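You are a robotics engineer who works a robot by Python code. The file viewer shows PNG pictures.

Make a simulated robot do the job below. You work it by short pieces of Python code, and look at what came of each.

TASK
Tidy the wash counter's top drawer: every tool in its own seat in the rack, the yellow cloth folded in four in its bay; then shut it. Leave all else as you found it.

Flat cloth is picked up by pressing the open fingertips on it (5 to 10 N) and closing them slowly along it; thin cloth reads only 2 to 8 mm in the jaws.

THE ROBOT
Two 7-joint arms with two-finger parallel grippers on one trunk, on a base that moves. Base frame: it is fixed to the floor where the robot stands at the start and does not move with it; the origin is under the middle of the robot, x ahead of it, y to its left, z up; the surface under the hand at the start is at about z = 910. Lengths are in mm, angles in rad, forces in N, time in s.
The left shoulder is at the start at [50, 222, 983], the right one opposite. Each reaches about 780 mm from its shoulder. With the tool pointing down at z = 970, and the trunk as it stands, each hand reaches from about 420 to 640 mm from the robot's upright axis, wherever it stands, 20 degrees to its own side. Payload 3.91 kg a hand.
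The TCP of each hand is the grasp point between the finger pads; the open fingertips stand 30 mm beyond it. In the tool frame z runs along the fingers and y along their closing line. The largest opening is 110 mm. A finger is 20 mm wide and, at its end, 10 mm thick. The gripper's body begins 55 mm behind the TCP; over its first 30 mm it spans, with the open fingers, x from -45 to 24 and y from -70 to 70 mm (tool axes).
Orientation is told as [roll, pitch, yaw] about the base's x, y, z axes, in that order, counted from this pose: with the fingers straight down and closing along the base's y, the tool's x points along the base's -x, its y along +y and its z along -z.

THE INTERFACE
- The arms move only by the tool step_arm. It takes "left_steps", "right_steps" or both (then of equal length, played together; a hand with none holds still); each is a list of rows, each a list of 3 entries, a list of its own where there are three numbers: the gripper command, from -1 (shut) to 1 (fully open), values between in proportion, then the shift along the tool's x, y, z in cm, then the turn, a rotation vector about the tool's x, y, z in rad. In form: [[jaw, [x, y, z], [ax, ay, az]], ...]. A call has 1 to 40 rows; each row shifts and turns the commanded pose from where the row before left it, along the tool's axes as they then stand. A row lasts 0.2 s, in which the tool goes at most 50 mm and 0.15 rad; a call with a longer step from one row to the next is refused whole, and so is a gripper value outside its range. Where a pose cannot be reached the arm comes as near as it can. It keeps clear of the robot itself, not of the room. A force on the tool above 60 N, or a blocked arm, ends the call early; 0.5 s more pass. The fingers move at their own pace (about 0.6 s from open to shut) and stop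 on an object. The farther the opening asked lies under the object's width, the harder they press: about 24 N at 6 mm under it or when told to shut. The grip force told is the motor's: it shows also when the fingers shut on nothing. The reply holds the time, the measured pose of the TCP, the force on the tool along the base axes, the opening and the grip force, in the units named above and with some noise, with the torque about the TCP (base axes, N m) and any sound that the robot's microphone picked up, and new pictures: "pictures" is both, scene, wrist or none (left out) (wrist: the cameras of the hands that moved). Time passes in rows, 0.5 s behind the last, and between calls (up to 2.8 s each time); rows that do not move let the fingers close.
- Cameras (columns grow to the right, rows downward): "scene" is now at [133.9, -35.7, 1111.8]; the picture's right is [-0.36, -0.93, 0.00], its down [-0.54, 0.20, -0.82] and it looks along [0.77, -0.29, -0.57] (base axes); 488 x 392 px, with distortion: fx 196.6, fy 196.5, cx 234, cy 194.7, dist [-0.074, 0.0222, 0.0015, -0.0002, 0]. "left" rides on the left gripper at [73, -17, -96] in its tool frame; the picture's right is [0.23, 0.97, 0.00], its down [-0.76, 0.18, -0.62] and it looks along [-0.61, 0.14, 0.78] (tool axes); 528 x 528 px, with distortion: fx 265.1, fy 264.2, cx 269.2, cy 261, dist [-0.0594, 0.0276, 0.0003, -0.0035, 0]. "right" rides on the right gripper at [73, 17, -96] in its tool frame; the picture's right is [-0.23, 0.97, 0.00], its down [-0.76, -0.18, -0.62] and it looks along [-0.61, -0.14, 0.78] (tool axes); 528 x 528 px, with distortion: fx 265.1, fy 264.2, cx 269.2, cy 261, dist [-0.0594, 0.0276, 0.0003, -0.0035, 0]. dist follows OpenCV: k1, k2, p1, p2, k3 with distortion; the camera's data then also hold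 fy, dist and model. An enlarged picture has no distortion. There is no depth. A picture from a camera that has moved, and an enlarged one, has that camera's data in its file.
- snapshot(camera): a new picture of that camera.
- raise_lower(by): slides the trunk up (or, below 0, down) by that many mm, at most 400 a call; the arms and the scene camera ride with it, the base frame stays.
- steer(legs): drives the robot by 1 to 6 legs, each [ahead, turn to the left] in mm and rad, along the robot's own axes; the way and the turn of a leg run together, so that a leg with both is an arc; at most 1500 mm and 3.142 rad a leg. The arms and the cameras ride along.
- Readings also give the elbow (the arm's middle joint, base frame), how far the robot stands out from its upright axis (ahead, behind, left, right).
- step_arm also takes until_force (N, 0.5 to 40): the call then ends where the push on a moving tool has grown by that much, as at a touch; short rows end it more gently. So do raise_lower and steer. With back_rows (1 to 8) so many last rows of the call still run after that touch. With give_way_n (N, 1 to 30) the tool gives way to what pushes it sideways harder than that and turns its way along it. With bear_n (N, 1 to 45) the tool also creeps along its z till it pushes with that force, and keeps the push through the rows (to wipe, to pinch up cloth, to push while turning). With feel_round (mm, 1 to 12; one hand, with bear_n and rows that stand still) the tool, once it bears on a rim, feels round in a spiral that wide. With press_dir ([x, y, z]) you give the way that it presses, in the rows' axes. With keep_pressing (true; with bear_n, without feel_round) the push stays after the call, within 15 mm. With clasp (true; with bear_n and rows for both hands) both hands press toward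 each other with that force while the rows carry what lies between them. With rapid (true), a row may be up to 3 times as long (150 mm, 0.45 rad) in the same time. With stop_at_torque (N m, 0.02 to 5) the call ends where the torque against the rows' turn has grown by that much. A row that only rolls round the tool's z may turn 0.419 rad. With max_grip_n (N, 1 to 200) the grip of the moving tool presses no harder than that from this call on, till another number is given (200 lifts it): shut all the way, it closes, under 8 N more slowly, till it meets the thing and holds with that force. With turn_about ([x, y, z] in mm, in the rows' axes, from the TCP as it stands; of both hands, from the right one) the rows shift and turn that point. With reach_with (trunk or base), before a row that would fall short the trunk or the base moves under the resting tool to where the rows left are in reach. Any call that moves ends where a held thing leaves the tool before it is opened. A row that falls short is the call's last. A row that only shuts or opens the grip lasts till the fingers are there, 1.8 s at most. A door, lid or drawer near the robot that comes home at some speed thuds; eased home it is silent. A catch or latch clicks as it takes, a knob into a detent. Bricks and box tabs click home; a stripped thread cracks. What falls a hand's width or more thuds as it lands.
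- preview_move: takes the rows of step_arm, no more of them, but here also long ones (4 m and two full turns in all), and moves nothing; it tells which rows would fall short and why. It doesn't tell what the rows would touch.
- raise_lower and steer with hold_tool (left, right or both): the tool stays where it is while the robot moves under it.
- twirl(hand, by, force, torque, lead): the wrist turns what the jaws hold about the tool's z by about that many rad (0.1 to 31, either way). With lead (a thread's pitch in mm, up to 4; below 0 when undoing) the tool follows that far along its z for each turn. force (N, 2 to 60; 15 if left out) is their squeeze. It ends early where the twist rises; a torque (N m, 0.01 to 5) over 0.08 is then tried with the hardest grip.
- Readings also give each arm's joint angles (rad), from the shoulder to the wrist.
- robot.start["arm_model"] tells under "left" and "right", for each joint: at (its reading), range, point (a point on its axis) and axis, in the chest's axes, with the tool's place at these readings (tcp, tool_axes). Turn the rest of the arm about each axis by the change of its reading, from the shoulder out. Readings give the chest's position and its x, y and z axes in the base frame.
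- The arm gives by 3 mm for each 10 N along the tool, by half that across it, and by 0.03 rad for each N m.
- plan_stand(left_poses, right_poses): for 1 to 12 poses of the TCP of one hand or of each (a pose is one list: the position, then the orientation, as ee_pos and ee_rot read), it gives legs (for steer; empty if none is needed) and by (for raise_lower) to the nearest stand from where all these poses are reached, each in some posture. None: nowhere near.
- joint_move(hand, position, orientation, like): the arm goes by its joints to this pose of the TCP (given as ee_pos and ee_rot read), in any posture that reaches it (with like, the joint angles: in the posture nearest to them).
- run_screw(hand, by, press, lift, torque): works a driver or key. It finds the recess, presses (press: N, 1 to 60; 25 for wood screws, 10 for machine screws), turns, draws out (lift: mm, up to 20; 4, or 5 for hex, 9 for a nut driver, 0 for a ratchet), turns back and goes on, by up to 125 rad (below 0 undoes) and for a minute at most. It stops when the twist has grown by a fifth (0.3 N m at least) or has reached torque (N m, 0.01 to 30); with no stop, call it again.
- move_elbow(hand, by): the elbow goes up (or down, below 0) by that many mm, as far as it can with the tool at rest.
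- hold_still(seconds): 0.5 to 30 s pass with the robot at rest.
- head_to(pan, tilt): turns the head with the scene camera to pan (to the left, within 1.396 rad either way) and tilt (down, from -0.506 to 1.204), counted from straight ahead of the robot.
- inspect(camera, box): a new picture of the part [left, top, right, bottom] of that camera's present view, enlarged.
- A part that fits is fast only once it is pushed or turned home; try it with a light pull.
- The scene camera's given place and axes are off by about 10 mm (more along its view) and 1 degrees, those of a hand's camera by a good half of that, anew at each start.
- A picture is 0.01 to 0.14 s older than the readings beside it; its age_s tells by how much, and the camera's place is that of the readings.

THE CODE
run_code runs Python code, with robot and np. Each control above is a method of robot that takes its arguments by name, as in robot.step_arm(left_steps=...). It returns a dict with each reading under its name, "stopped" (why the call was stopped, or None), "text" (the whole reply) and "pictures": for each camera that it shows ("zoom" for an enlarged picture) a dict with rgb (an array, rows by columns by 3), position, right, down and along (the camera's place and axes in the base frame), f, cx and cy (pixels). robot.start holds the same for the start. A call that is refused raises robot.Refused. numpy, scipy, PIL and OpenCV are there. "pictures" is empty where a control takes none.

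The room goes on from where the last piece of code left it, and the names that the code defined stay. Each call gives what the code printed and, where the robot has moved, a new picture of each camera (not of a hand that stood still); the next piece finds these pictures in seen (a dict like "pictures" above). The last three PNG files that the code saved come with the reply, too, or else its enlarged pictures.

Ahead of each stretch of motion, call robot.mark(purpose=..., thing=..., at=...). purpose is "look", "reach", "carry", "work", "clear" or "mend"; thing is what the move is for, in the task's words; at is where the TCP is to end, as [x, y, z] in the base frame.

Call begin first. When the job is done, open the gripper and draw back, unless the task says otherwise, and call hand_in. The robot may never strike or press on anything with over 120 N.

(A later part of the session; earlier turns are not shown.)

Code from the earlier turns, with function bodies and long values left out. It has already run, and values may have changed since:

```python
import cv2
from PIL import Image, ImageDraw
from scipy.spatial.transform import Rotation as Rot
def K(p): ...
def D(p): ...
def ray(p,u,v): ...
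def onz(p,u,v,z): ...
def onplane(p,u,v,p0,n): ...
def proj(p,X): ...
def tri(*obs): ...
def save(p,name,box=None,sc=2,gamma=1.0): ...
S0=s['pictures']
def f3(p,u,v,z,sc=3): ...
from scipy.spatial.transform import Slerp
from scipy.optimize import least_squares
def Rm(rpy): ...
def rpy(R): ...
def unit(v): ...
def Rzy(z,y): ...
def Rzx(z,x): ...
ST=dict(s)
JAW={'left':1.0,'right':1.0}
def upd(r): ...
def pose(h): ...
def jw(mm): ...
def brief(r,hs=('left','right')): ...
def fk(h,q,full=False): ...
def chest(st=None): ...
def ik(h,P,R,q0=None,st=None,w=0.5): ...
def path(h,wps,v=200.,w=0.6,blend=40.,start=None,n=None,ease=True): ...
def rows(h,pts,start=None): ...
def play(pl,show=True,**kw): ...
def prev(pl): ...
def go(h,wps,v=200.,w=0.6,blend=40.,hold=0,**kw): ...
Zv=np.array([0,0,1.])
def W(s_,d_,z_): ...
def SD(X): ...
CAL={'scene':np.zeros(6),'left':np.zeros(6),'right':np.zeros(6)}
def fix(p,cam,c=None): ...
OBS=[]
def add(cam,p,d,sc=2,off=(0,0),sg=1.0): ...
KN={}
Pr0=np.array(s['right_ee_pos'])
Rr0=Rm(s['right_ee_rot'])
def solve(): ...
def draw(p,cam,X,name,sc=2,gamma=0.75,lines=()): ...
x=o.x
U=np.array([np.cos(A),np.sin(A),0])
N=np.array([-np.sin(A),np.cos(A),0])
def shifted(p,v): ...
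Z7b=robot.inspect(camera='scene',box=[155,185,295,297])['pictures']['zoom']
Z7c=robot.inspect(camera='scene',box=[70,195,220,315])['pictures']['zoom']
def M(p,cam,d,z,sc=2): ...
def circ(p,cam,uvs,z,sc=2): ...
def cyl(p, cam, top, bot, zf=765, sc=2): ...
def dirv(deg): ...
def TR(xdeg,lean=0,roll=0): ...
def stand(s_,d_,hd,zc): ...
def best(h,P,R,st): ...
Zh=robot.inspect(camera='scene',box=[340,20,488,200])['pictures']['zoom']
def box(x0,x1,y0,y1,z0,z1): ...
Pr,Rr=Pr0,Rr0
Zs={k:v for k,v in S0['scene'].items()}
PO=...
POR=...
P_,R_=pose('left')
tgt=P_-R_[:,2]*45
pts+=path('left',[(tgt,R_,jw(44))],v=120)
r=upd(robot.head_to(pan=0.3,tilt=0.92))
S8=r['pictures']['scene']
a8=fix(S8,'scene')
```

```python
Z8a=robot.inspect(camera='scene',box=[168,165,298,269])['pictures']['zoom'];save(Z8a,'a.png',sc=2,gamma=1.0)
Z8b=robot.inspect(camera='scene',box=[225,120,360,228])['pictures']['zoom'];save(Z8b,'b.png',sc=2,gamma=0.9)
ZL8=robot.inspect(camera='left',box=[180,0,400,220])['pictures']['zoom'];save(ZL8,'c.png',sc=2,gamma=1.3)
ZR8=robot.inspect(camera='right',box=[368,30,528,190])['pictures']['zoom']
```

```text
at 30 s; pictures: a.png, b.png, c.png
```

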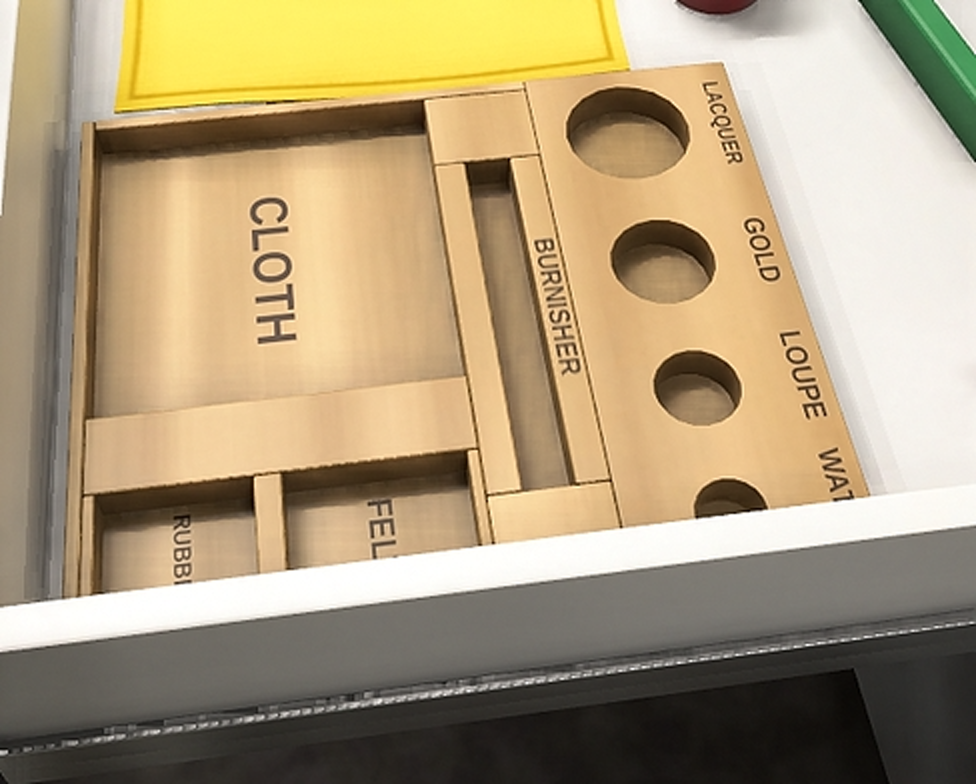

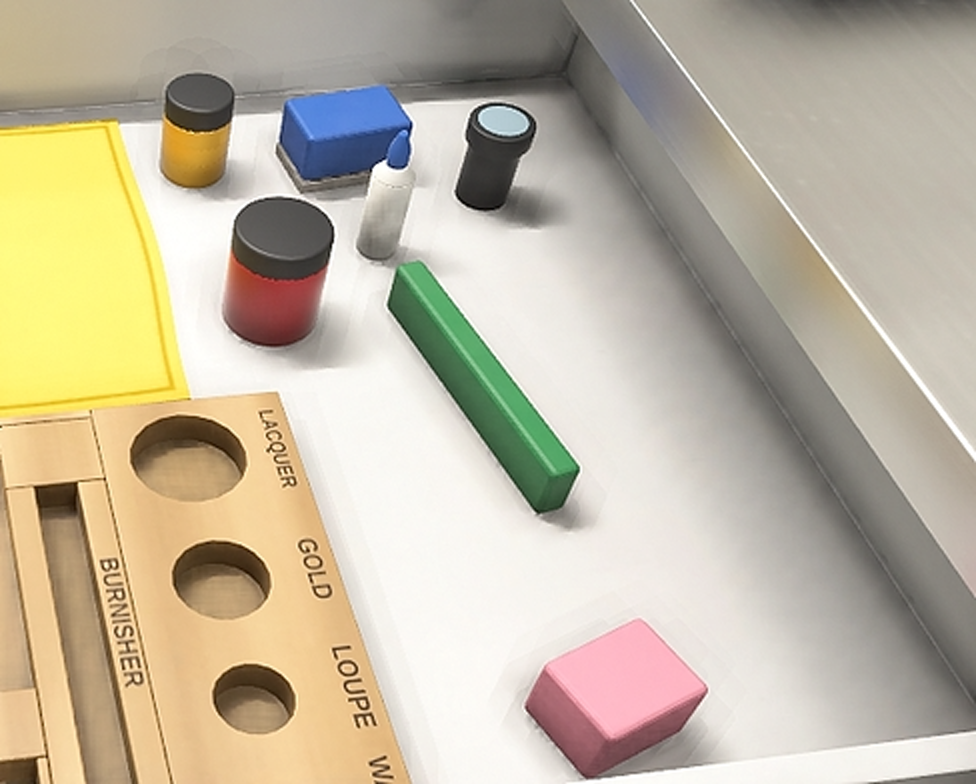

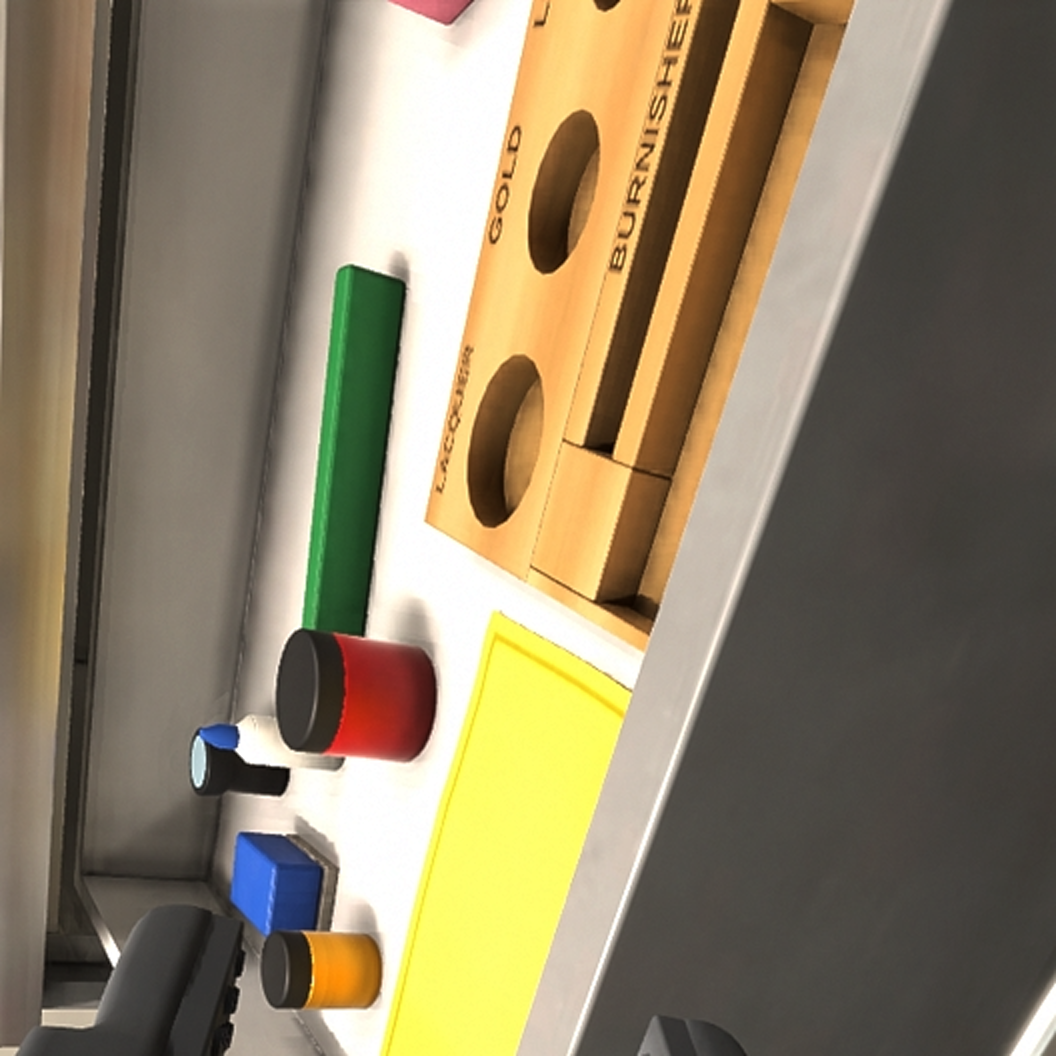

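```python
Rv=TR(268,-14); via=W(490,-150,915)
pts=path('left',[(W(580,40,965),Slerp([0,1],Rot.from_matrix([pose('left')[1],Rv]))(0.45).as_matrix(),jw(48)),(via,Rv,jw(50))],v=200,w=0.62,blend=90)
prev({'left':pts})
q=None
for p_,R_,j_ in pts[::3]+[pts[-1]]:
    q,e,er,el=ik('left',p_,R_,q);print(np.round(q,2).tolist(),round(e,1),SD(el),SD(p_+R_@[0,0,30]))
```

```text
16 rows: left hand would fall short: row 16 (row 16: joint 1, 2 at its end (1 is at the shoulder); short by 5.0 mm and 0.017 rad; another posture of the arm reaches the last pose; with reach_with the robot looks for a place from which the rows are in reach)
[-0.39, 1.2, 0.5, 1.69, -0.85, 1.27, -2.81] 0.0 [ 338.4  399.1 1015. ] [617.4 114.6 944.8]
[-0.51, 1.26, 0.57, 1.99, -1.11, 1.04, -2.19] 0.0 [ 338.3  405.8 1035.1] [602.2  66.7 944. ]
[-0.56, 1.54, 0.52, 2.19, -1.35, 0.83, -1.45] 0.0 [ 378.5  399.1 1104.3] [582.3  16.  938.9]
[-0.76, 2.02, 0.62, 2.26, -1.54, 0.67, -0.62] 0.0 [ 448.4  328.2 1203.7] [551.  -46.4 920.8]
[-0.89, 2.47, 0.75, 2.16, -1.44, 0.68, -0.06] 0.0 [ 492.5  210.7 1252.6] [ 514.8 -112.8  899.4]
[-1.12, 2.54, 1.02, 2.06, -1.4, 0.88, 0.15] 11.2 [ 517.5  178.7 1213.4] [ 489.7 -157.3  885.9]
[-1.12, 2.54, 1.02, 2.06, -1.4, 0.88, 0.15] 11.2 [ 517.5  178.7 1213.4] [ 489.7 -157.3  885.9]
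at 30 s; pictures: scene
```

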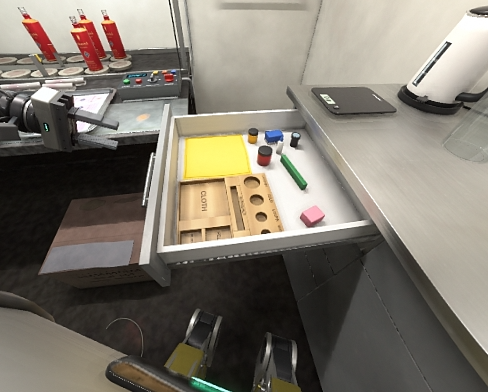

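```python
def jpath(h,q1,n=10):
    q0=np.array(ST[h+'_joint angles']);c,C=chest()
    for a_ in np.linspace(0,1,n):
        p,R,pts=fk(h,q0+(np.array(q1)-q0)*a_,True);P=C@p+c;Rw=C@R
        print('  tip',SD(P+Rw@[0,0,30]),'cam',SD(P+Rw@[90,0,-100]),'elb',SD(C@pts[3]+c))
via=W(490,-150,935)
for sd in ([1.2,0.5,-1.2,1.8,-1.2,1.2,-0.3],[1.0,0.6,-1.2,1.8,-1.0,1.0,-0.3]):
    q,e,er,el=ik('left',via,Rv,sd);print(np.round(q,2).tolist(),e,el)
jpath('left',q)
qv=q
for P,R in [(W(461,-316,808),TR(288,-15)),(W(441,-12,850),TR(270,-15)),(W(441,-12,815),TR(270,-15))]:
    q,e,er,el=ik('left',P,R,q);print(np.round(q,2).tolist(),round(e,1),SD(el))
```

```text
[1.41, 0.64, -1.37, 2.01, -1.68, 1.48, 0.18] 0.0006819667456279733 [ 409.9  384.9 1077.6]
[1.44, 0.64, -1.4, 2.01, -1.67, 1.46, 0.18] 0.0007221675902325109 [ 410.1  385.8 1083.5]
  tip [620.8 123.6 945.3] cam [531.  241.9 999.4] elb [ 342.8  397.  1013.8]
  tip [606.1  84.8 924.2] cam [ 531.5  197.7 1005.9] elb [355.8 381.9 991.8]
  tip [589.6  39.6 910.6] cam [ 537.1  144.7 1016.4] elb [374.8 362.3 974.2]
  tip [570.7  -7.5 904.1] cam [ 542.4   84.5 1029.5] elb [398.5 338.9 963.3]
  tip [549.6 -52.4 902.7] cam [ 542.8   19.9 1043.2] elb [425.3 312.6 960.5]
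  tip [527.6 -91.5 904. ] cam [ 535.7  -45.  1054.9] elb [453.3 284.6 967. ]
  tip [ 507.3 -122.3  905.6] cam [ 522.  -104.9 1062.1] elb [480.1 256.  983.2]
  tip [ 492.  -143.5  906. ] cam [ 505.6 -154.9 1063.1] elb [ 503.8  228.1 1008.6]
  tip [ 485.3 -154.9  905.4] cam [ 492.4 -191.6 1059.1] elb [ 522.2  202.2 1042.5]
  tip [ 489.7 -157.3  905.9] cam [ 487.8 -213.1 1053.8] elb [ 533.8  179.2 1083.5]
[1.24, 0.06, -1.57, 1.42, -2.03, 1.28, 0.58] 0.0 [ 495.5   14.  1016.8]
[1.26, 1.16, -1.6, 2.45, -1.94, 1.21, 0.17] 0.0 [ 468.5  322.2 1070. ]
[1.18, 1.14, -1.65, 2.4, -2.06, 1.14, 0.17] 0.0 [ 468.4  318.6 1056.3]
at 30 s; pictures: none, as the robot has not moved
```

```python
robot.mark(purpose='reach',thing='rubber',at=W(461,-316,808).tolist())
r=upd(robot.joint_move(hand='left',position=via.tolist(),orientation=rpy(Rv).tolist(),like=[1.35,0.62,-1.33,2.01,-1.68,1.48,0.18]));brief(r,('left',))
L9=robot.snapshot(camera='left')['pictures']['left'];P9,R9=pose('left');O9=r['left_opening']
ZL9=robot.inspect(camera='left',box=[100,20,420,340])['pictures']['zoom'];save(ZL9,'a.png',sc=2,gamma=1.0)
save(L9,'b.png',sc=2)
```

```text
t 33.7 stopped: None
left [506.9, 68.8, 935.2] [-0.003, 0.243, 1.966] F [-0.5, 0.0, 0.9] open 42.8 grip 0.0 q [1.37, 0.634, -1.319, 2.014, -1.707, 1.52, 0.175] elb [409.1, 383.0, 1070.0]
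at 34 s; pictures: scene, left, a.png, b.png
```

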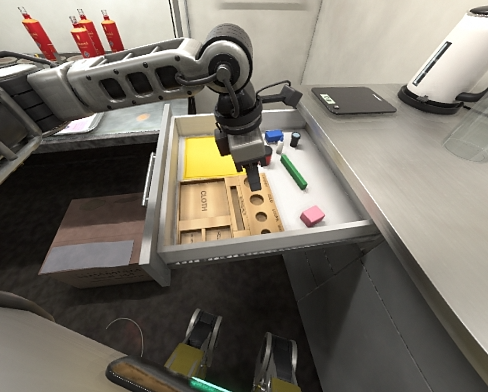

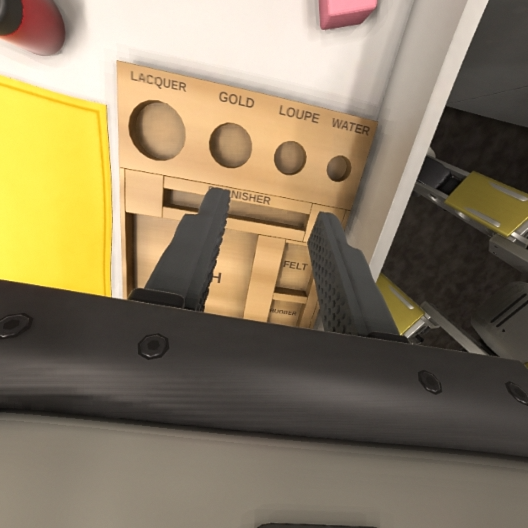

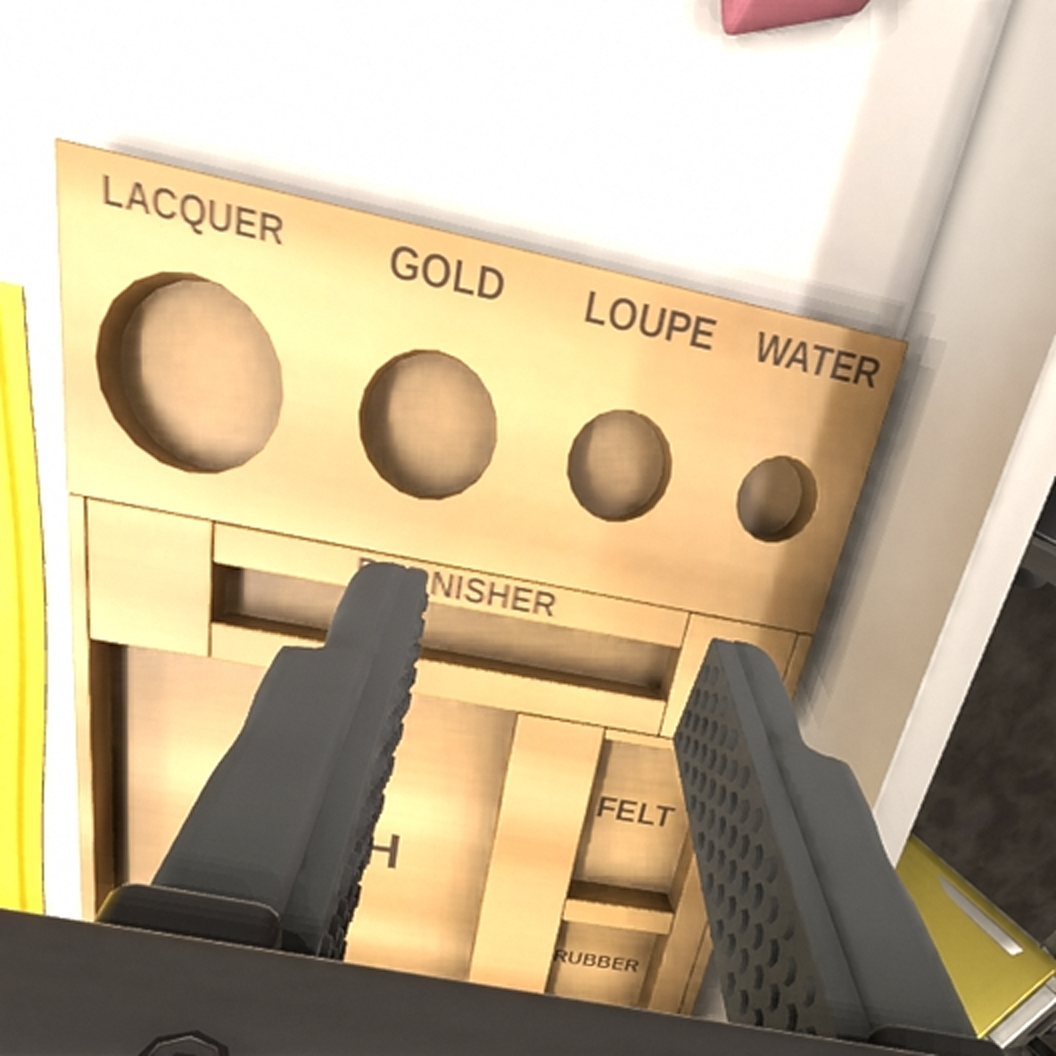

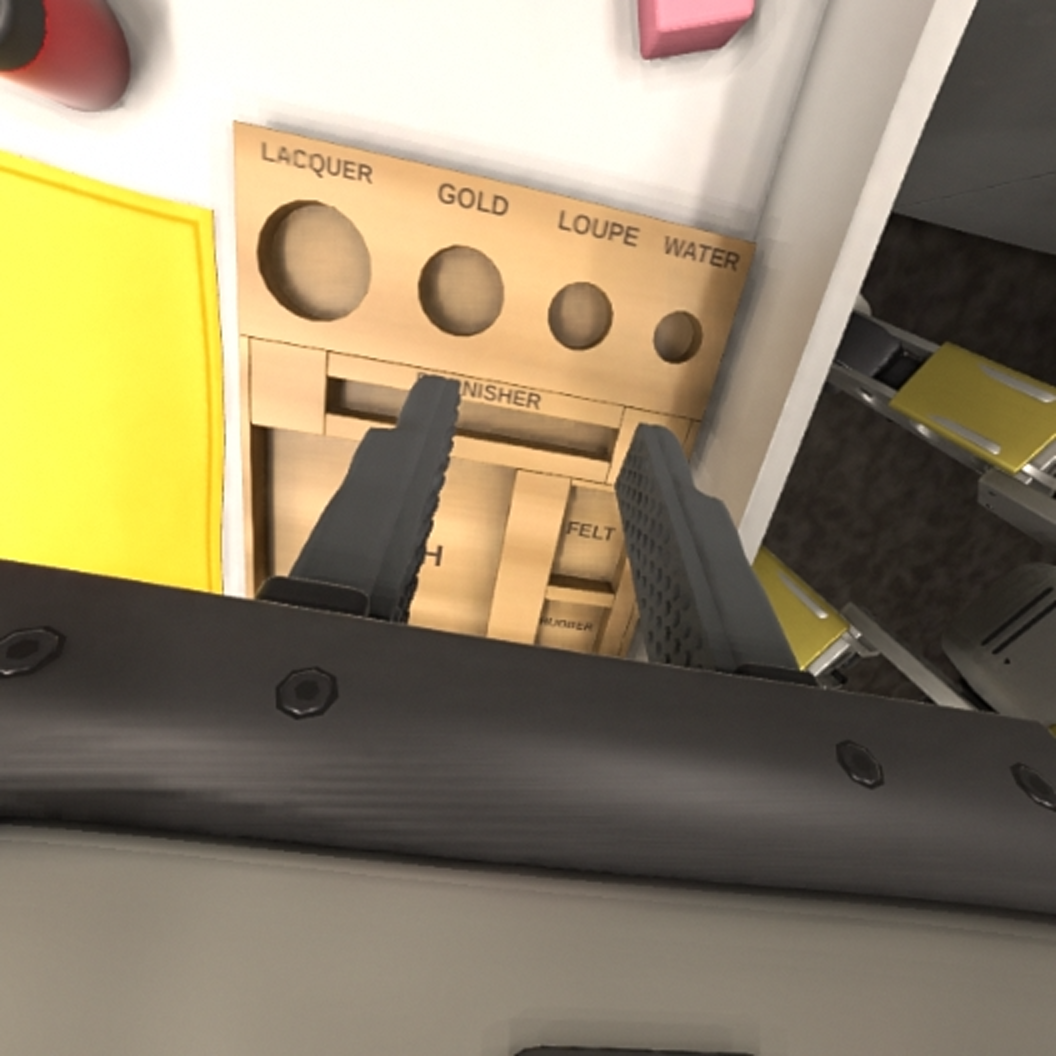

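```python
add('scene',Z7b,{'rk_fb':(321,67),'j2':(131,198),'j3':(9,240),'j4':(273,526),'j5':(120,593)},sg=1)
add('scene',Z7c,{'bay_fb':(554,101),'bay_nb':(633,357),'j1':(660,66),'j2':(684,121),'j3':(572,157),'j4':(811,417),'j5':(673,476),'slot1':(605,147),'slot2':(654,131),'felt2':(643,434),'felt1':(413,531),'rub2':(377,545),'rub1':(153,641),'bay_ff':(159,218),'bay_nf':(141,546),'slot3':(773,430),'slot4':(709,459)},sg=1)
add('scene',Z8a,{'rk_fb':(722,62),'bay_fb':(424,100),'bay_nb':(467,376),'j1':(524,89),'j2':(539,155),'j3':(435,166),'j4':(611,481),'j5':(487,495),'slot1':(466,163),'slot2':(509,158),'felt2':(466,451),'felt1':(280,473),'rub2':(253,476),'rub1':(95,494),'bay_ff':(95,129),'bay_nf':(86,420),'slot3':(575,485),'slot4':(522,491)},sg=1)
add('left',ZL8,{'rk_fb':(425,521),'bay_fb':(597,601),'j1':(531,568),'j2':(563,439),'j3':(633,467),'slot1':(611,459),'slot2':(584,446)},sg=1)
add('left',ZL9,{'rk_fb':(56,139),'bay_fb':(89,639),'bay_nb':(517,713),'j1':(86,497),'j2':(213,521),'j3':(211,655),'j4':(690,611),'j5':(661,735),'slot1':(212,622),'slot2':(213,563),'felt2':(604,739),'felt1':(567,898),'rub2':(562,918),'rk_nb':(908,342),'slot3':(682,648),'slot4':(669,700),'felt_nf':(672,912),'rub_nb':(667,933)},sg=1)
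RK={'rk_fb':(621,-229),'bay_fb':(616,-109),'bay_nb':(487,-109),'j1':(616,-150),'j2':(582,-150),'j3':(582,-109),'j4':(444,-150),'j5':(444,-109),'slot1':(582,-120),'slot2':(582,-138),'felt2':(460,-105),'felt1':(460,-46),'rub2':(460,-37),'rub1':(460,13),'bay_ff':(616,17),'bay_nf':(488,17),'slot3':(444,-138),'slot4':(444,-120),'rk_nb':(400,-229),'felt_nf':(420,-46),'rub_nb':(420,-37)}
def nproj(p,c,dv,X):
    B=p['_B']@Rot.from_rotvec(c[:3]+dv[:3]).as_matrix();o=p['position']+p['_B']@(c[3:6]+dv[3:]);Y=(X-o)@B
    xn,yn=Y[:,0]/Y[:,2],Y[:,1]/Y[:,2];k1,k2,p1,p2,k3=D(p);r2=xn*xn+yn*yn;g=1+k1*r2+k2*r2*r2
    xd=xn*g+2*p1*xn*yn+p2*(r2+2*xn*xn);yd=yn*g+p1*(r2+2*yn*yn)+2*p2*xn*yn
    return np.stack([p['f']*xd+p['cx'],p.get('fy',p['f'])*yd+p['cy']],1)
def solve2(sr=0.0015,stp=0.7):
    pics={};views={}
    for cam,p,k,u,v,sg in OBS:
        if '_B' not in p:
            B=np.stack([p['right'],p['down'],p['along']],1).astype(float);u_,_,vt=np.linalg.svd(B);p['_B']=u_@vt
        key=(cam,)+tuple(np.round(np.array(p['position'])/4).astype(int))
        vi=None
        for kk,(i,pp) in views.items():
            if kk[0]==cam and np.linalg.norm(pp['position']-p['position'])<2.5 and np.linalg.norm(pp['_B']-p['_B'])<0.02: vi=i
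        if vi is None: vi=len(views);views[key]=(vi,p)
        pics.setdefault(id(p),[cam,p,vi,[],[],[]]);e=pics[id(p)];e[3].append(k);e[4].append((u,v));e[5].append(sg)
    names=list(RK);nv=len(views)
    def model(x):
        a,s0,L,dh,z1,z2,z3,z4,sf,df,sc_,dc,zc,ss,zs,zt_=x[12:28]
        u=np.array([np.cos(a),np.sin(a),0]);n=np.array([-np.sin(a),np.cos(a),0]);w=lambda s_,d_,z_:s_*u+d_*n+z_*Zv
        P=dict(KN)
        for i,zz in enumerate((z1,z2,z3,z4)): P['n%d'%(i+1)]=w(s0,dh,zz);P['f%d'%(i+1)]=w(s0+L,dh,zz)
        P['foot']=w(sf,df,0);P['cc']=w(sc_,dc,zc);P['seam']=w(ss,df,zs)
        for i,k in enumerate(names): P[k]=W(x[28+2*i],x[29+2*i],zt_)
        return P
    o0=28+2*len(names)
    def f(x,det=False):
        P=model(x);c={'scene':x[:6],'left':x[6:12]};e=[];dd=[]
        for cam,p,vi,ks,uv,sg in pics.values():
            ee=(nproj(p,c[cam],x[o0+6*vi:o0+6*vi+6],np.array([P[k] for k in ks]))-np.array(uv))/np.array(sg)[:,None];e.append(ee.ravel())
            dd+=[(cam,vi,k,a.round(1).tolist()) for k,a in zip(ks,ee) if np.abs(a).max()>1.6]
        if det: return dd
        dv=x[o0:].reshape(-1,6)
        e+=[x[:3]/0.015,x[3:6]/[6,6,15],x[6:9]/0.008,x[9:12]/[3,3,9],[(x[24]-910)/5,(x[16]-805.3)/1.],(dv[:,:3]/sr).ravel(),(dv[:,3:]/stp).ravel()]
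        return np.concatenate(e)
    x0=np.r_[CAL['scene'],CAL['left'],x[12:27],784,np.array([RK[k] for k in names],float).ravel(),np.zeros(6*nv)]
    o=least_squares(f,x0,loss='soft_l1',x_scale='jac',max_nfev=30)
    y=o.x;print('scene',np.degrees(y[:3]).round(2).tolist(),y[3:6],'left',np.degrees(y[6:9]).round(2).tolist(),y[9:12]);print(np.degrees(y[12]),y[13:28])
    sd=np.sqrt(np.diag(np.linalg.inv(o.jac.T@o.jac)));print('sd left',np.degrees(sd[6:9]).round(2).tolist(),sd[9:12],'zt',sd[27],'pt',sd[28:32])
    out={k:y[28+2*i:30+2*i] for i,k in enumerate(names)};print(out);print(f(y,True))
    print('view offsets',[(k[0],np.round(y[o0+6*i:o0+6*i+3]*1000,1).tolist(),y[o0+6*i+3:o0+6*i+6].round(1).tolist()) for k,(i,_) in views.items()])
    return y,out
y,RKo=solve2()
```

```text
scene [1.31, 1.24, -0.01] [-0.8  5.3 17.6] left [0.6, -0.04, -0.31] [-0.1  3.8 11.5]
24.733768475745414 [ 528.5  198.9 -375.9  805.6  660.4  514.6  390.5  909.  -414.6  919.8 -375.2  909.2  350.4  733.9  786.2]
sd left [0.11, 0.12, 0.12] [0.7 0.8 0.9] zt 0.9514154150071901 pt [1.  0.9 1.  0.9]
{'rk_fb': array([ 617.6, -229.2]), 'bay_fb': array([ 612.8, -109.4]), 'bay_nb': array([ 485.7, -109.2]), 'j1': array([ 613.4, -149. ]), 'j2': array([ 579.2, -149.2]), 'j3': array([ 578.8, -110. ]), 'j4': array([ 441. , -149.2]), 'j5': array([ 440.9, -109.9]), 'slot1': array([ 578.8, -121. ]), 'slot2': array([ 578.8, -137.8]), 'felt2': array([ 457.8, -105.5]), 'felt1': array([457.6, -46.2]), 'rub2': array([457.8, -37.8]), 'rub1': array([457.3,  11.6]), 'bay_ff': array([613.5,  15.6]), 'bay_nf': array([485.7,  15.2]), 'slot3': array([ 441.1, -138.1]), 'slot4': array([ 440.9, -120.8]), 'rk_nb': array([ 402.3, -229.2]), 'felt_nf': array([420.4, -46.6]), 'rub_nb': array([419.9, -37.9])}
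[('scene', 2, 'lt-0', [-1.9, -0.3]), ('left', 4, 'n1', [0.5, 1.9]), ('scene', 3, 'slot4', [1.8, 0.1])]
view offsets [('scene', [0.2, -0.1, 0.1], [0.0, -0.0, -0.2]), ('scene', [-0.2, 0.0, -0.4], [-0.0, -0.1, 0.1]), ('scene', [0.1, 0.3, 0.1], [-0.1, -0.1, 0.0]), ('scene', [0.2, 0.0, 0.4], [0.1, 0.2, 0.2]), ('left', [0.0, 0.7, -0.5], [1.0, 0.4, 0.2]), ('left', [-0.0, -0.8, -0.3], [-0.1, -0.3, -0.1]), ('left', [-0.1, 1.0, 1.1], [0.2, 0.0, 0.1]), ('scene', [-0.1, -0.1, -0.1], [0.0, 0.0, -0.1]), ('left', [0.5, -0.0, 0.0], [-0.1, -0.3, -0.1]), ('left', [-0.2, -0.9, -0.3], [-1.1, 0.3, -0.1])]
at 34 s; pictures: none, as the robot has not moved
```

```python
CAL['scene']=y[:6].copy();CAL['left']=y[6:12].copy();ZT=y[27]
def edgecirc(p,cam,c0,z,win=1.5,sign=1):
    """refine a circle (s,d,dia) at height z from radial gradients"""
    q=fix(p,cam);g=cv2.GaussianBlur(p['rgb'].astype(np.float32).mean(2),(0,0),0.7);c=np.array(c0,float)
    from scipy.ndimage import map_coordinates
    for it in range(3):
        X=[]
        for a_ in np.linspace(0,2*np.pi,48,endpoint=False):
            rr=c[2]/2+np.linspace(-win,win,31);P=np.array([W(c[0]+r_*np.cos(a_),c[1]+r_*np.sin(a_),z) for r_ in rr]);uv=proj(q,P)
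            v=map_coordinates(g,[uv[:,1],uv[:,0]],order=1);gr=np.gradient(v)*sign;k=np.argmax(gr)
            if 0<k<30: X.append((c[0]+rr[k]*np.cos(a_),c[1]+rr[k]*np.sin(a_)))
        X=np.array(X);o=least_squares(lambda c:np.linalg.norm(X-c[:2],axis=1)-c[2]/2,c,loss='soft_l1',f_scale=0.3);c=o.x
    return c,len(X),round(float(np.median(np.abs(o.fun))),2)
for nm,c0 in [('L',(587,-185,47)),('G',(524,-185,37.5)),('Lo',(471,-185,29.5)),('W',(426,-185,23))]:
    print(nm,edgecirc(ZL9,'left',c0,ZT,2.5),edgecirc(Z8a,'scene',c0,ZT,2.5) if nm!='W' else '')
a8b=fix(Z8b,'scene');a7b=fix(Z7b,'scene');a9=fix(L9,'left')
for nm,p7,p8 in [('p1',(673,262),(543,670)),('p2',(764,318),(609,742)),('p3',(850,238),(709,688)),('p4',(762,185),(640,616)),('pb',(671,318),(525,707))]:
    X,e=tri((a7b,p7[0]/2,p7[1]/2),(a8b,p8[0]/2,p8[1]/2));print(nm,SD(X),e)
print('floor corner',SD(tri((a8b,525/2,707/2),(fix(ZL9,'left'),727/2,34/2),(fix(ZL8,'left'),446/2,25/2))[0]))
print('cloth corner',SD(tri((a8b,190/2,399/2),(fix(ZL9,'left'),23/2,286/2),(fix(ZL8,'left'),499/2,611/2))[0]))
print('seat floor',SD(tri((fix(Z8a,'scene'),427/2,131/2),(fix(ZL8,'left'),634/2,596/2),(fix(Z7c,'scene'),558/2,128/2))[0]))
M(Z8b,'scene',{'p1':(543,670),'p2':(609,742),'p3':(709,688),'p4':(640,616)},792)
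print('near wall top',SD(onz(a9,942/2,0,841)),SD(onz(a9,745/2,520/2,841)),SD(onz(a9,975/2,0,841)))
```

```text
L (array([ 584.7, -185. ,   46.9]), 48, 0.15) (array([ 586.6, -184.4,   47. ]), 48, 0.15)
G (array([ 522.8, -184.9,   36.9]), 48, 0.02) (array([ 524.5, -184.5,   37. ]), 48, 0.15)
Lo (array([ 469.8, -185. ,   29. ]), 48, 0.02) (array([ 471.3, -184.6,   29.2]), 48, 0.02)
W (array([ 423.9, -185. ,   23.1]), 48, 0.01) 
p1 [ 459.2 -281.6  802.3] [0.3, 0.3]
p2 [ 430.7 -294.8  799.1] [0.4, 0.4]
p3 [ 451.3 -343.9  790.2] [0.1, 0.1]
p4 [ 482.3 -331.   793. ] [0.5, 0.5]
pb [ 461.8 -284.8  773.5] [0.1, 0.1]
floor corner [ 471.1 -286.8  778.5]
cloth corner [ 636.6 -197.8  765.4]
seat floor [ 609.8 -109.   773.3]
p1 [ 465.5 -287.3  792. ]; p2 [ 434.5 -299.1  792. ]; p3 [ 450.5 -342.7  792. ]; p4 [ 483.3 -331.   792. ]; 
near wall top [ 391.2 -292.2  841. ] [ 391.5 -122.4  841. ] [ 381.6 -294.   841. ]
at 34 s; pictures: none, as the robot has not moved
```

```python
Zc=robot.inspect(camera='scene',box=[195,60,325,200])['pictures']['zoom']
cr,cd,ca=np.array([0.23,0.97,0]),np.array([-0.76,0.18,-0.62]),np.array([-0.61,0.14,0.78]);c0=np.array([73,-17,-96.])
def cambox(hw=16,L=34): return np.array([c0+a_*hw*cr+b_*hw*cd-l*ca for a_ in(-1,1) for b_ in(-1,1) for l in(0,L)])
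ed=[(0,1),(2,3),(4,5),(6,7),(0,2),(1,3),(4,6),(5,7),(0,4),(1,5),(2,6),(3,7)]
P_,R_=pose('left');B=cambox()@R_.T+P_
Pr,Rr=P_,R_
draw(Zc,'scene',[P_+R_@[0,26,30],P_+R_@[0,-26,30]],'a.png',sc=3,lines=[[B[i],B[j]] for i,j in ed]+box(-45,24,-57,57,-55,-85))
```

```text
at 34 s; pictures: a.png
```

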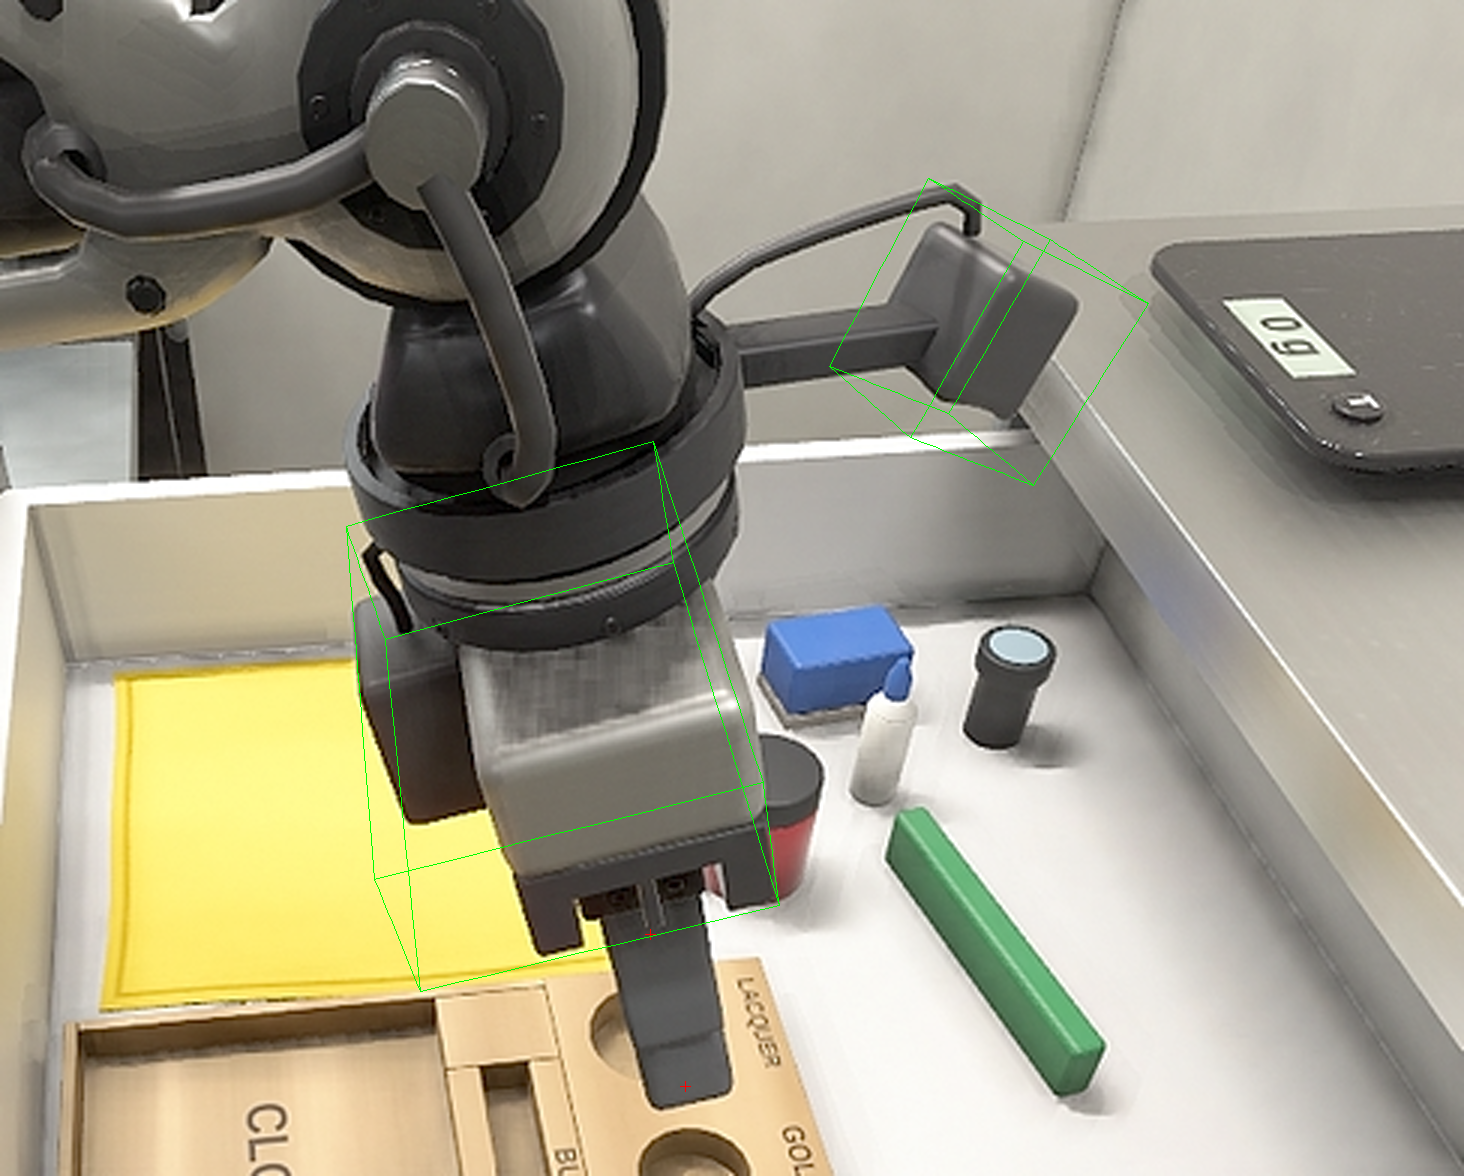

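```python
def grid(x0,x1,y0,y1,z0,z1,st=5):
    g=[np.linspace(a_,b_,max(2,int(abs(b_-a_)/st)+1)) for a_,b_ in((x0,x1),(y0,y1),(z0,z1))];G_=np.stack(np.meshgrid(*g,indexing='ij'),-1)
    m=np.zeros(G_.shape[:3],bool);m[[0,-1]]=1;m[:,[0,-1]]=1;m[:,:,[0,-1]]=1;return G_[m]
def handpts(op):
    o=op/2;P={}
    P['tip']=np.concatenate([grid(-10,10,sg*o,sg*(o+10.5),8,30,3) for sg in(1,-1)])
    P['finger']=np.concatenate([grid(-11,11,sg*o,sg*(o+18),-55,8) for sg in(1,-1)])
    P['body']=grid(-24,24,-57,57,-55,-103);P['conn']=grid(-45,-24,-25,25,-55,-103)
    gg=grid(-14,14,-14,14,0,30);P['cam']=c0+gg[:,:1]*cr+gg[:,1:2]*cd-gg[:,2:]*ca
    P['wrist']=np.array([[rr*np.cos(a_),rr*np.sin(a_),-h] for a_ in np.linspace(0,6.28,24) for h,rr in [(105,36),(120,38),(135,38),(160,36),(190,45),(215,38)]])
    return P
OB={'counter':('b',-900,925,-1000,-375,874,910),'near':('b',380,392,-470,45,740,841),'far':('b',864,877,-470,45,740,841),'frontin':('b',380,877,29,45,740,841),'front':('b',351,908,44,64,734,873),'rack':('b',402,618,-229,20,760,786.5),'floor':('b',380,877,-470,45,750,765.5),
'lacq':('c',688,-245.4,22.5,816),'gold':('c',802.5,-232.8,18,809),'water':('c',729,-309,10.5,830),'loupe':('c',763,-374.5,16.5,808),'felt':('b',777,820,-340,-278,765,797),'burn':('b',555,690,-338,-300,765,791)}
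def sdist(X,o):
    if o[0]=='b':
        lo=np.array(o[1::2]);hi=np.array(o[2::2]);d=np.maximum(lo-X,X-hi)
    else: d=np.stack([np.hypot(X[:,0]-o[1],X[:,1]-o[2])-o[3],X[:,2]-o[4]],1)
    return np.linalg.norm(np.maximum(d,0),axis=1)+np.minimum(d.max(1),0)
BSD=lambda:np.stack([U,N,Zv],1)
def clear(pts,skip=(),lim=15,extra=None):
    res={}
    for P,R,j in pts:
        H_=handpts((j+1)*55)
        if extra is not None: H_['held']=extra
        for k,Q in H_.items():
            X=(Q@R.T+P)@BSD()
            for n_,o in OB.items():
                if n_ in skip: continue
                d=sdist(X,o).min()
                if d<lim: res[(k,n_)]=round(float(min(d,res.get((k,n_),1e9))),1)
    return res
def tipP(tip,R): return np.array(tip)-R[:,2]*30
for nm,tip,R,op in [('pick291',W(458.4,-315,780),TR(291,-12),48),('put270',W(439,-13,789),TR(270,-12),40),('pick111',W(458.4,-315,779),TR(111,0),48),('put90',W(439,-13,788),TR(90,0),40),('pick111 l',W(458.4,-315,779),TR(111,5),48),('put90 l',W(439,-13,788),TR(90,5),40)]:
    P=tipP(tip,R);q0=np.array(ST['left_joint angles']);
    if '111' in nm or '90' in nm: q0[6]=-2.6
    q,e,er,el=ik('left',P,R,q0);print(nm,clear([(P,R,jw(op))]),np.round(q,2).tolist(),round(e,1),SD(el))
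```

```text
pick291 {('tip', 'floor'): 12.4, ('cam', 'counter'): 6.3} [1.2, 0.04, -1.51, 1.42, -2.06, 1.38, 0.61] 0.0 [ 490.4   12.  1006.4]
put270 {('tip', 'rack'): 0.4, ('finger', 'near'): 9.0, ('body', 'front'): 14.4, ('conn', 'front'): -5.0} [1.07, 1.13, -1.52, 2.41, -2.04, 1.26, 0.16] 0.0 [ 465.8  317.5 1043.1]
pick111 {('tip', 'floor'): 13.5, ('conn', 'counter'): 9.0} [1.27, -0.1, -1.55, 1.15, -1.86, 1.5, -2.65] 0.0 [ 474.7  -27.9 1026.1]
put90 {('tip', 'rack'): 1.5, ('finger', 'near'): 9.0} [1.18, 0.94, -1.59, 2.33, -1.97, 1.49, -2.87] 0.0 [ 496.9  268.2 1039.2]
pick111 l {('tip', 'floor'): 12.6} [1.26, -0.04, -1.55, 1.28, -1.92, 1.43, -2.59] 0.0 [ 484.   -11.1 1022. ]
put90 l {('tip', 'rack'): 0.6, ('finger', 'near'): 9.0} [1.15, 1.02, -1.57, 2.36, -2.0, 1.39, -2.91] 0.0 [ 485.5  289.1 1041.5]
at 34 s; pictures: none, as the robot has not moved
```

```python
Rg=TR(111,3); hov=tipP(W(458.4,-313,812),Rg)
pts=path('left',[(W(470,-285,900),Slerp([0,1],Rot.from_matrix([pose('left')[1],Rg]))(0.75).as_matrix(),jw(50)),(hov,Rg,jw(50))],v=150,w=0.68,blend=60)
print(clear(pts));prev({'left':pts})
robot.mark(purpose='reach',thing='rubber',at=tipP(W(458.4,-315,779),Rg).tolist())
r=play({'left':pts},pictures='wrist');L10=r['pictures']['left']
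ZL10=robot.inspect(camera='left',box=[170,90,390,310])['pictures']['zoom'];save(ZL10,'a.png',sc=2,gamma=1.0)
```

```text
{}
22 rows: every row is in reach
t 38.6 stopped: None
left [545.6, -92.7, 841.9] [-0.004, -0.055, -0.776] F [1.0, 0.4, -0.1] open 49.6 grip 0.0 q [1.396, -0.045, -1.618, 1.278, -1.752, 1.436, -2.58] elb [452.6, 188.5, 1060.4]
  > left joints allow a turn about the tool's z of: [0.349, -5.934]
at 39 s; pictures: scene, left, a.png
```

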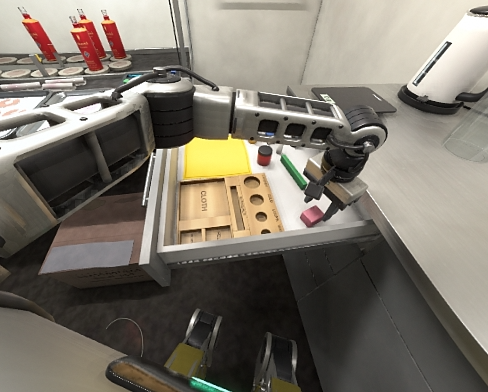

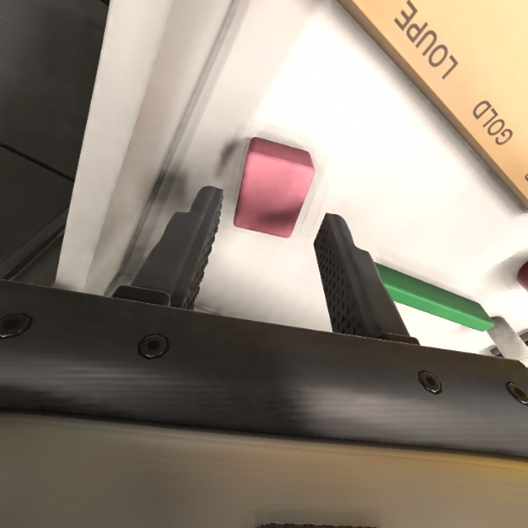

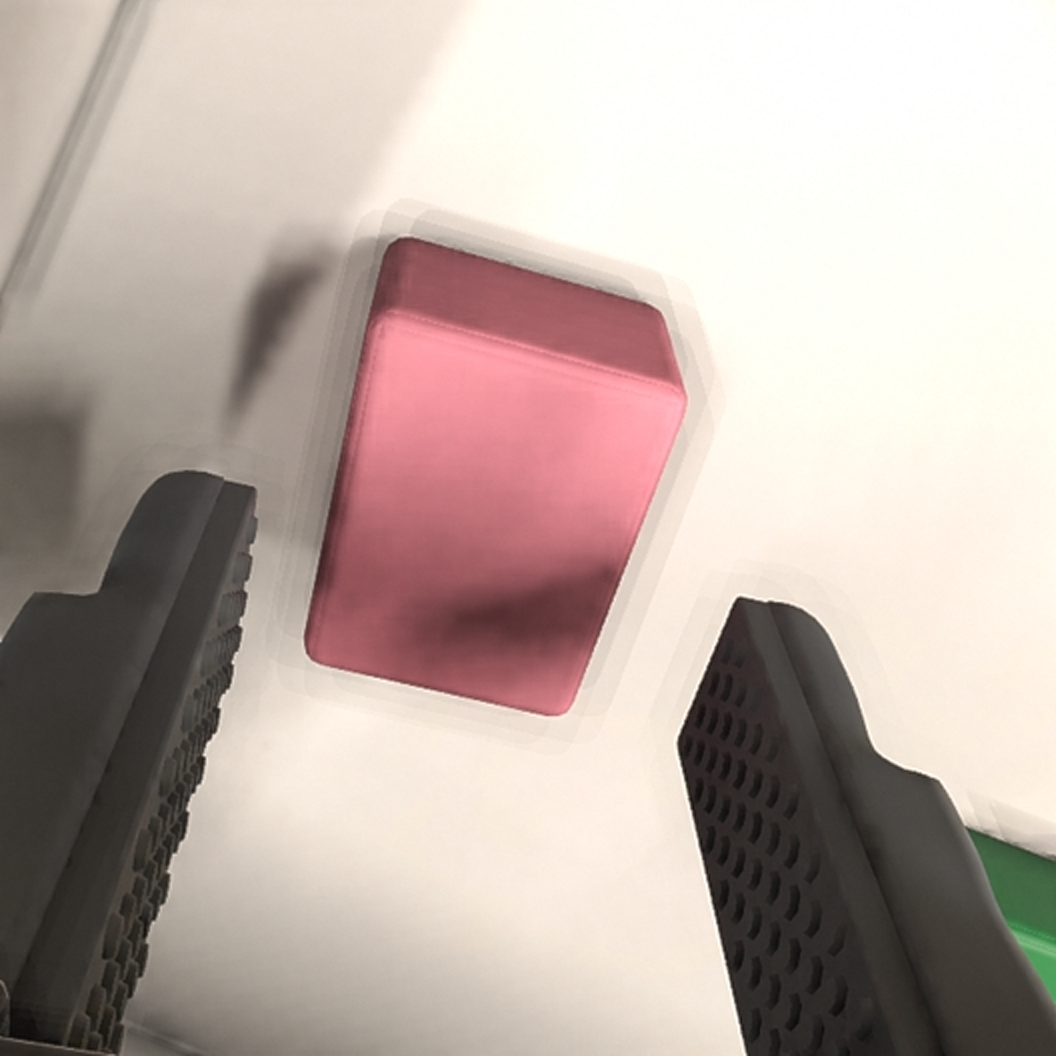

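```python
from scipy.spatial import ConvexHull
_d=np.random.default_rng(0).normal(size=(60,3));_d/=np.linalg.norm(_d,axis=1)[:,None];_d=np.r_[_d,np.eye(3),-np.eye(3),np.array([[a_,b_,0] for a_ in(-1,1) for b_ in(-1,1)]+[[a_,0,b_] for a_ in(-1,1) for b_ in(-1,1)]+[[0,a_,b_] for a_ in(-1,1) for b_ in(-1,1)])/2**.5]
def rbox(L,Wd,Hh,rr=1.8):
    C=np.sign(_d+1e-9)*(np.array([L,Wd,Hh])/2-rr)+_d*rr
    return C+[0,0,Hh/2]
def place(Q,s_,d_,z_,deg):
    a_=np.radians(deg);Rz=np.array([[np.cos(a_),-np.sin(a_),0],[np.sin(a_),np.cos(a_),0],[0,0,1]])
    return (Q@Rz.T+[s_,d_,z_])@BSD().T
def hulldist(uvm,pts):
    E=ConvexHull(uvm).equations;return (pts@E[:,:2].T+E[:,2]).max(1)
def contour(p,fn,near=None,step=3):
    im=p['rgb'].astype(np.float32);m=fn(im[...,0],im[...,1],im[...,2]).astype(np.uint8)
    m=cv2.morphologyEx(m,cv2.MORPH_OPEN,np.ones((3,3),np.uint8))
    cs,_=cv2.findContours(m,cv2.RETR_EXTERNAL,cv2.CHAIN_APPROX_NONE)
    c=max(cs,key=cv2.contourArea) if near is None else max(cs,key=lambda c:cv2.pointPolygonTest(c,(float(near[0]),float(near[1])),True))
    c=c[:,0].astype(float);H_,W_=m.shape;c=c[(c[:,0]>0)&(c[:,1]>0)&(c[:,0]<W_-1)&(c[:,1]<H_-1)]
    return c[::step]
def fitsil(obs,model,x0,prior,show=None):
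    x0=np.array(x0,float);Q=[(fix(p,cam),c,w_) for p,cam,c,w_ in obs]
    def f(x):
        X=model(x);return np.concatenate([(hulldist(proj(q,X),c)-(-0.5))*w_ for q,c,w_ in Q]+[(x-x0)/np.array(prior,float)])
    o=least_squares(f,x0,loss='cauchy',f_scale=1.0,diff_step=None,x_scale=1.0)
    X=model(o.x);print(np.round(o.x,2).tolist(),[round(float(np.median(np.abs(hulldist(proj(q,X),c)+.5))),2) for q,c,w_ in Q])
    if show:
        p,cam,c,_=obs[0];im=cv2.resize(p['rgb'],None,fx=2,fy=2,interpolation=cv2.INTER_CUBIC);uv=proj(Q[0][0],X);h=uv[ConvexHull(uv).vertices]
        cv2.polylines(im,[((h+.5)*2).astype(np.int32)],True,(0,255,0),1);Image.fromarray(im).save(show)
    return o.x
pink=lambda r_,g_,b_:(r_>g_*1.22)&(r_>60)&(b_>g_*1.0)
obs=[(ZL10,'left',contour(ZL10,pink),1),(Z8b,'scene',contour(Z8b,pink,(310,345)),0.3)]
xr=fitsil(obs,lambda x:place(rbox(x[3],x[4],x[5]),x[0],x[1],x[6],x[2]),[458,-315,111,46,34,26,766],[9,9,9,5,5,5,1],'a.png')
xr1=fitsil(obs[:1],lambda x:place(rbox(x[3],x[4],x[5]),x[0],x[1],x[6],x[2]),[458,-315,111,46,34,26,766],[9,9,9,5,5,5,0.01])
print(SD(tipP(pose('left')[0],-pose('left')[1])))
```

```text
[459.1, -315.37, 109.42, 45.38, 36.08, 31.42, 763.25] [0.37, 0.63]
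[458.45, -314.34, 109.41, 44.59, 35.46, 30.99, 766.0] [0.37]
[ 457.5 -313.7  811.9]
at 39 s; pictures: a.png
```

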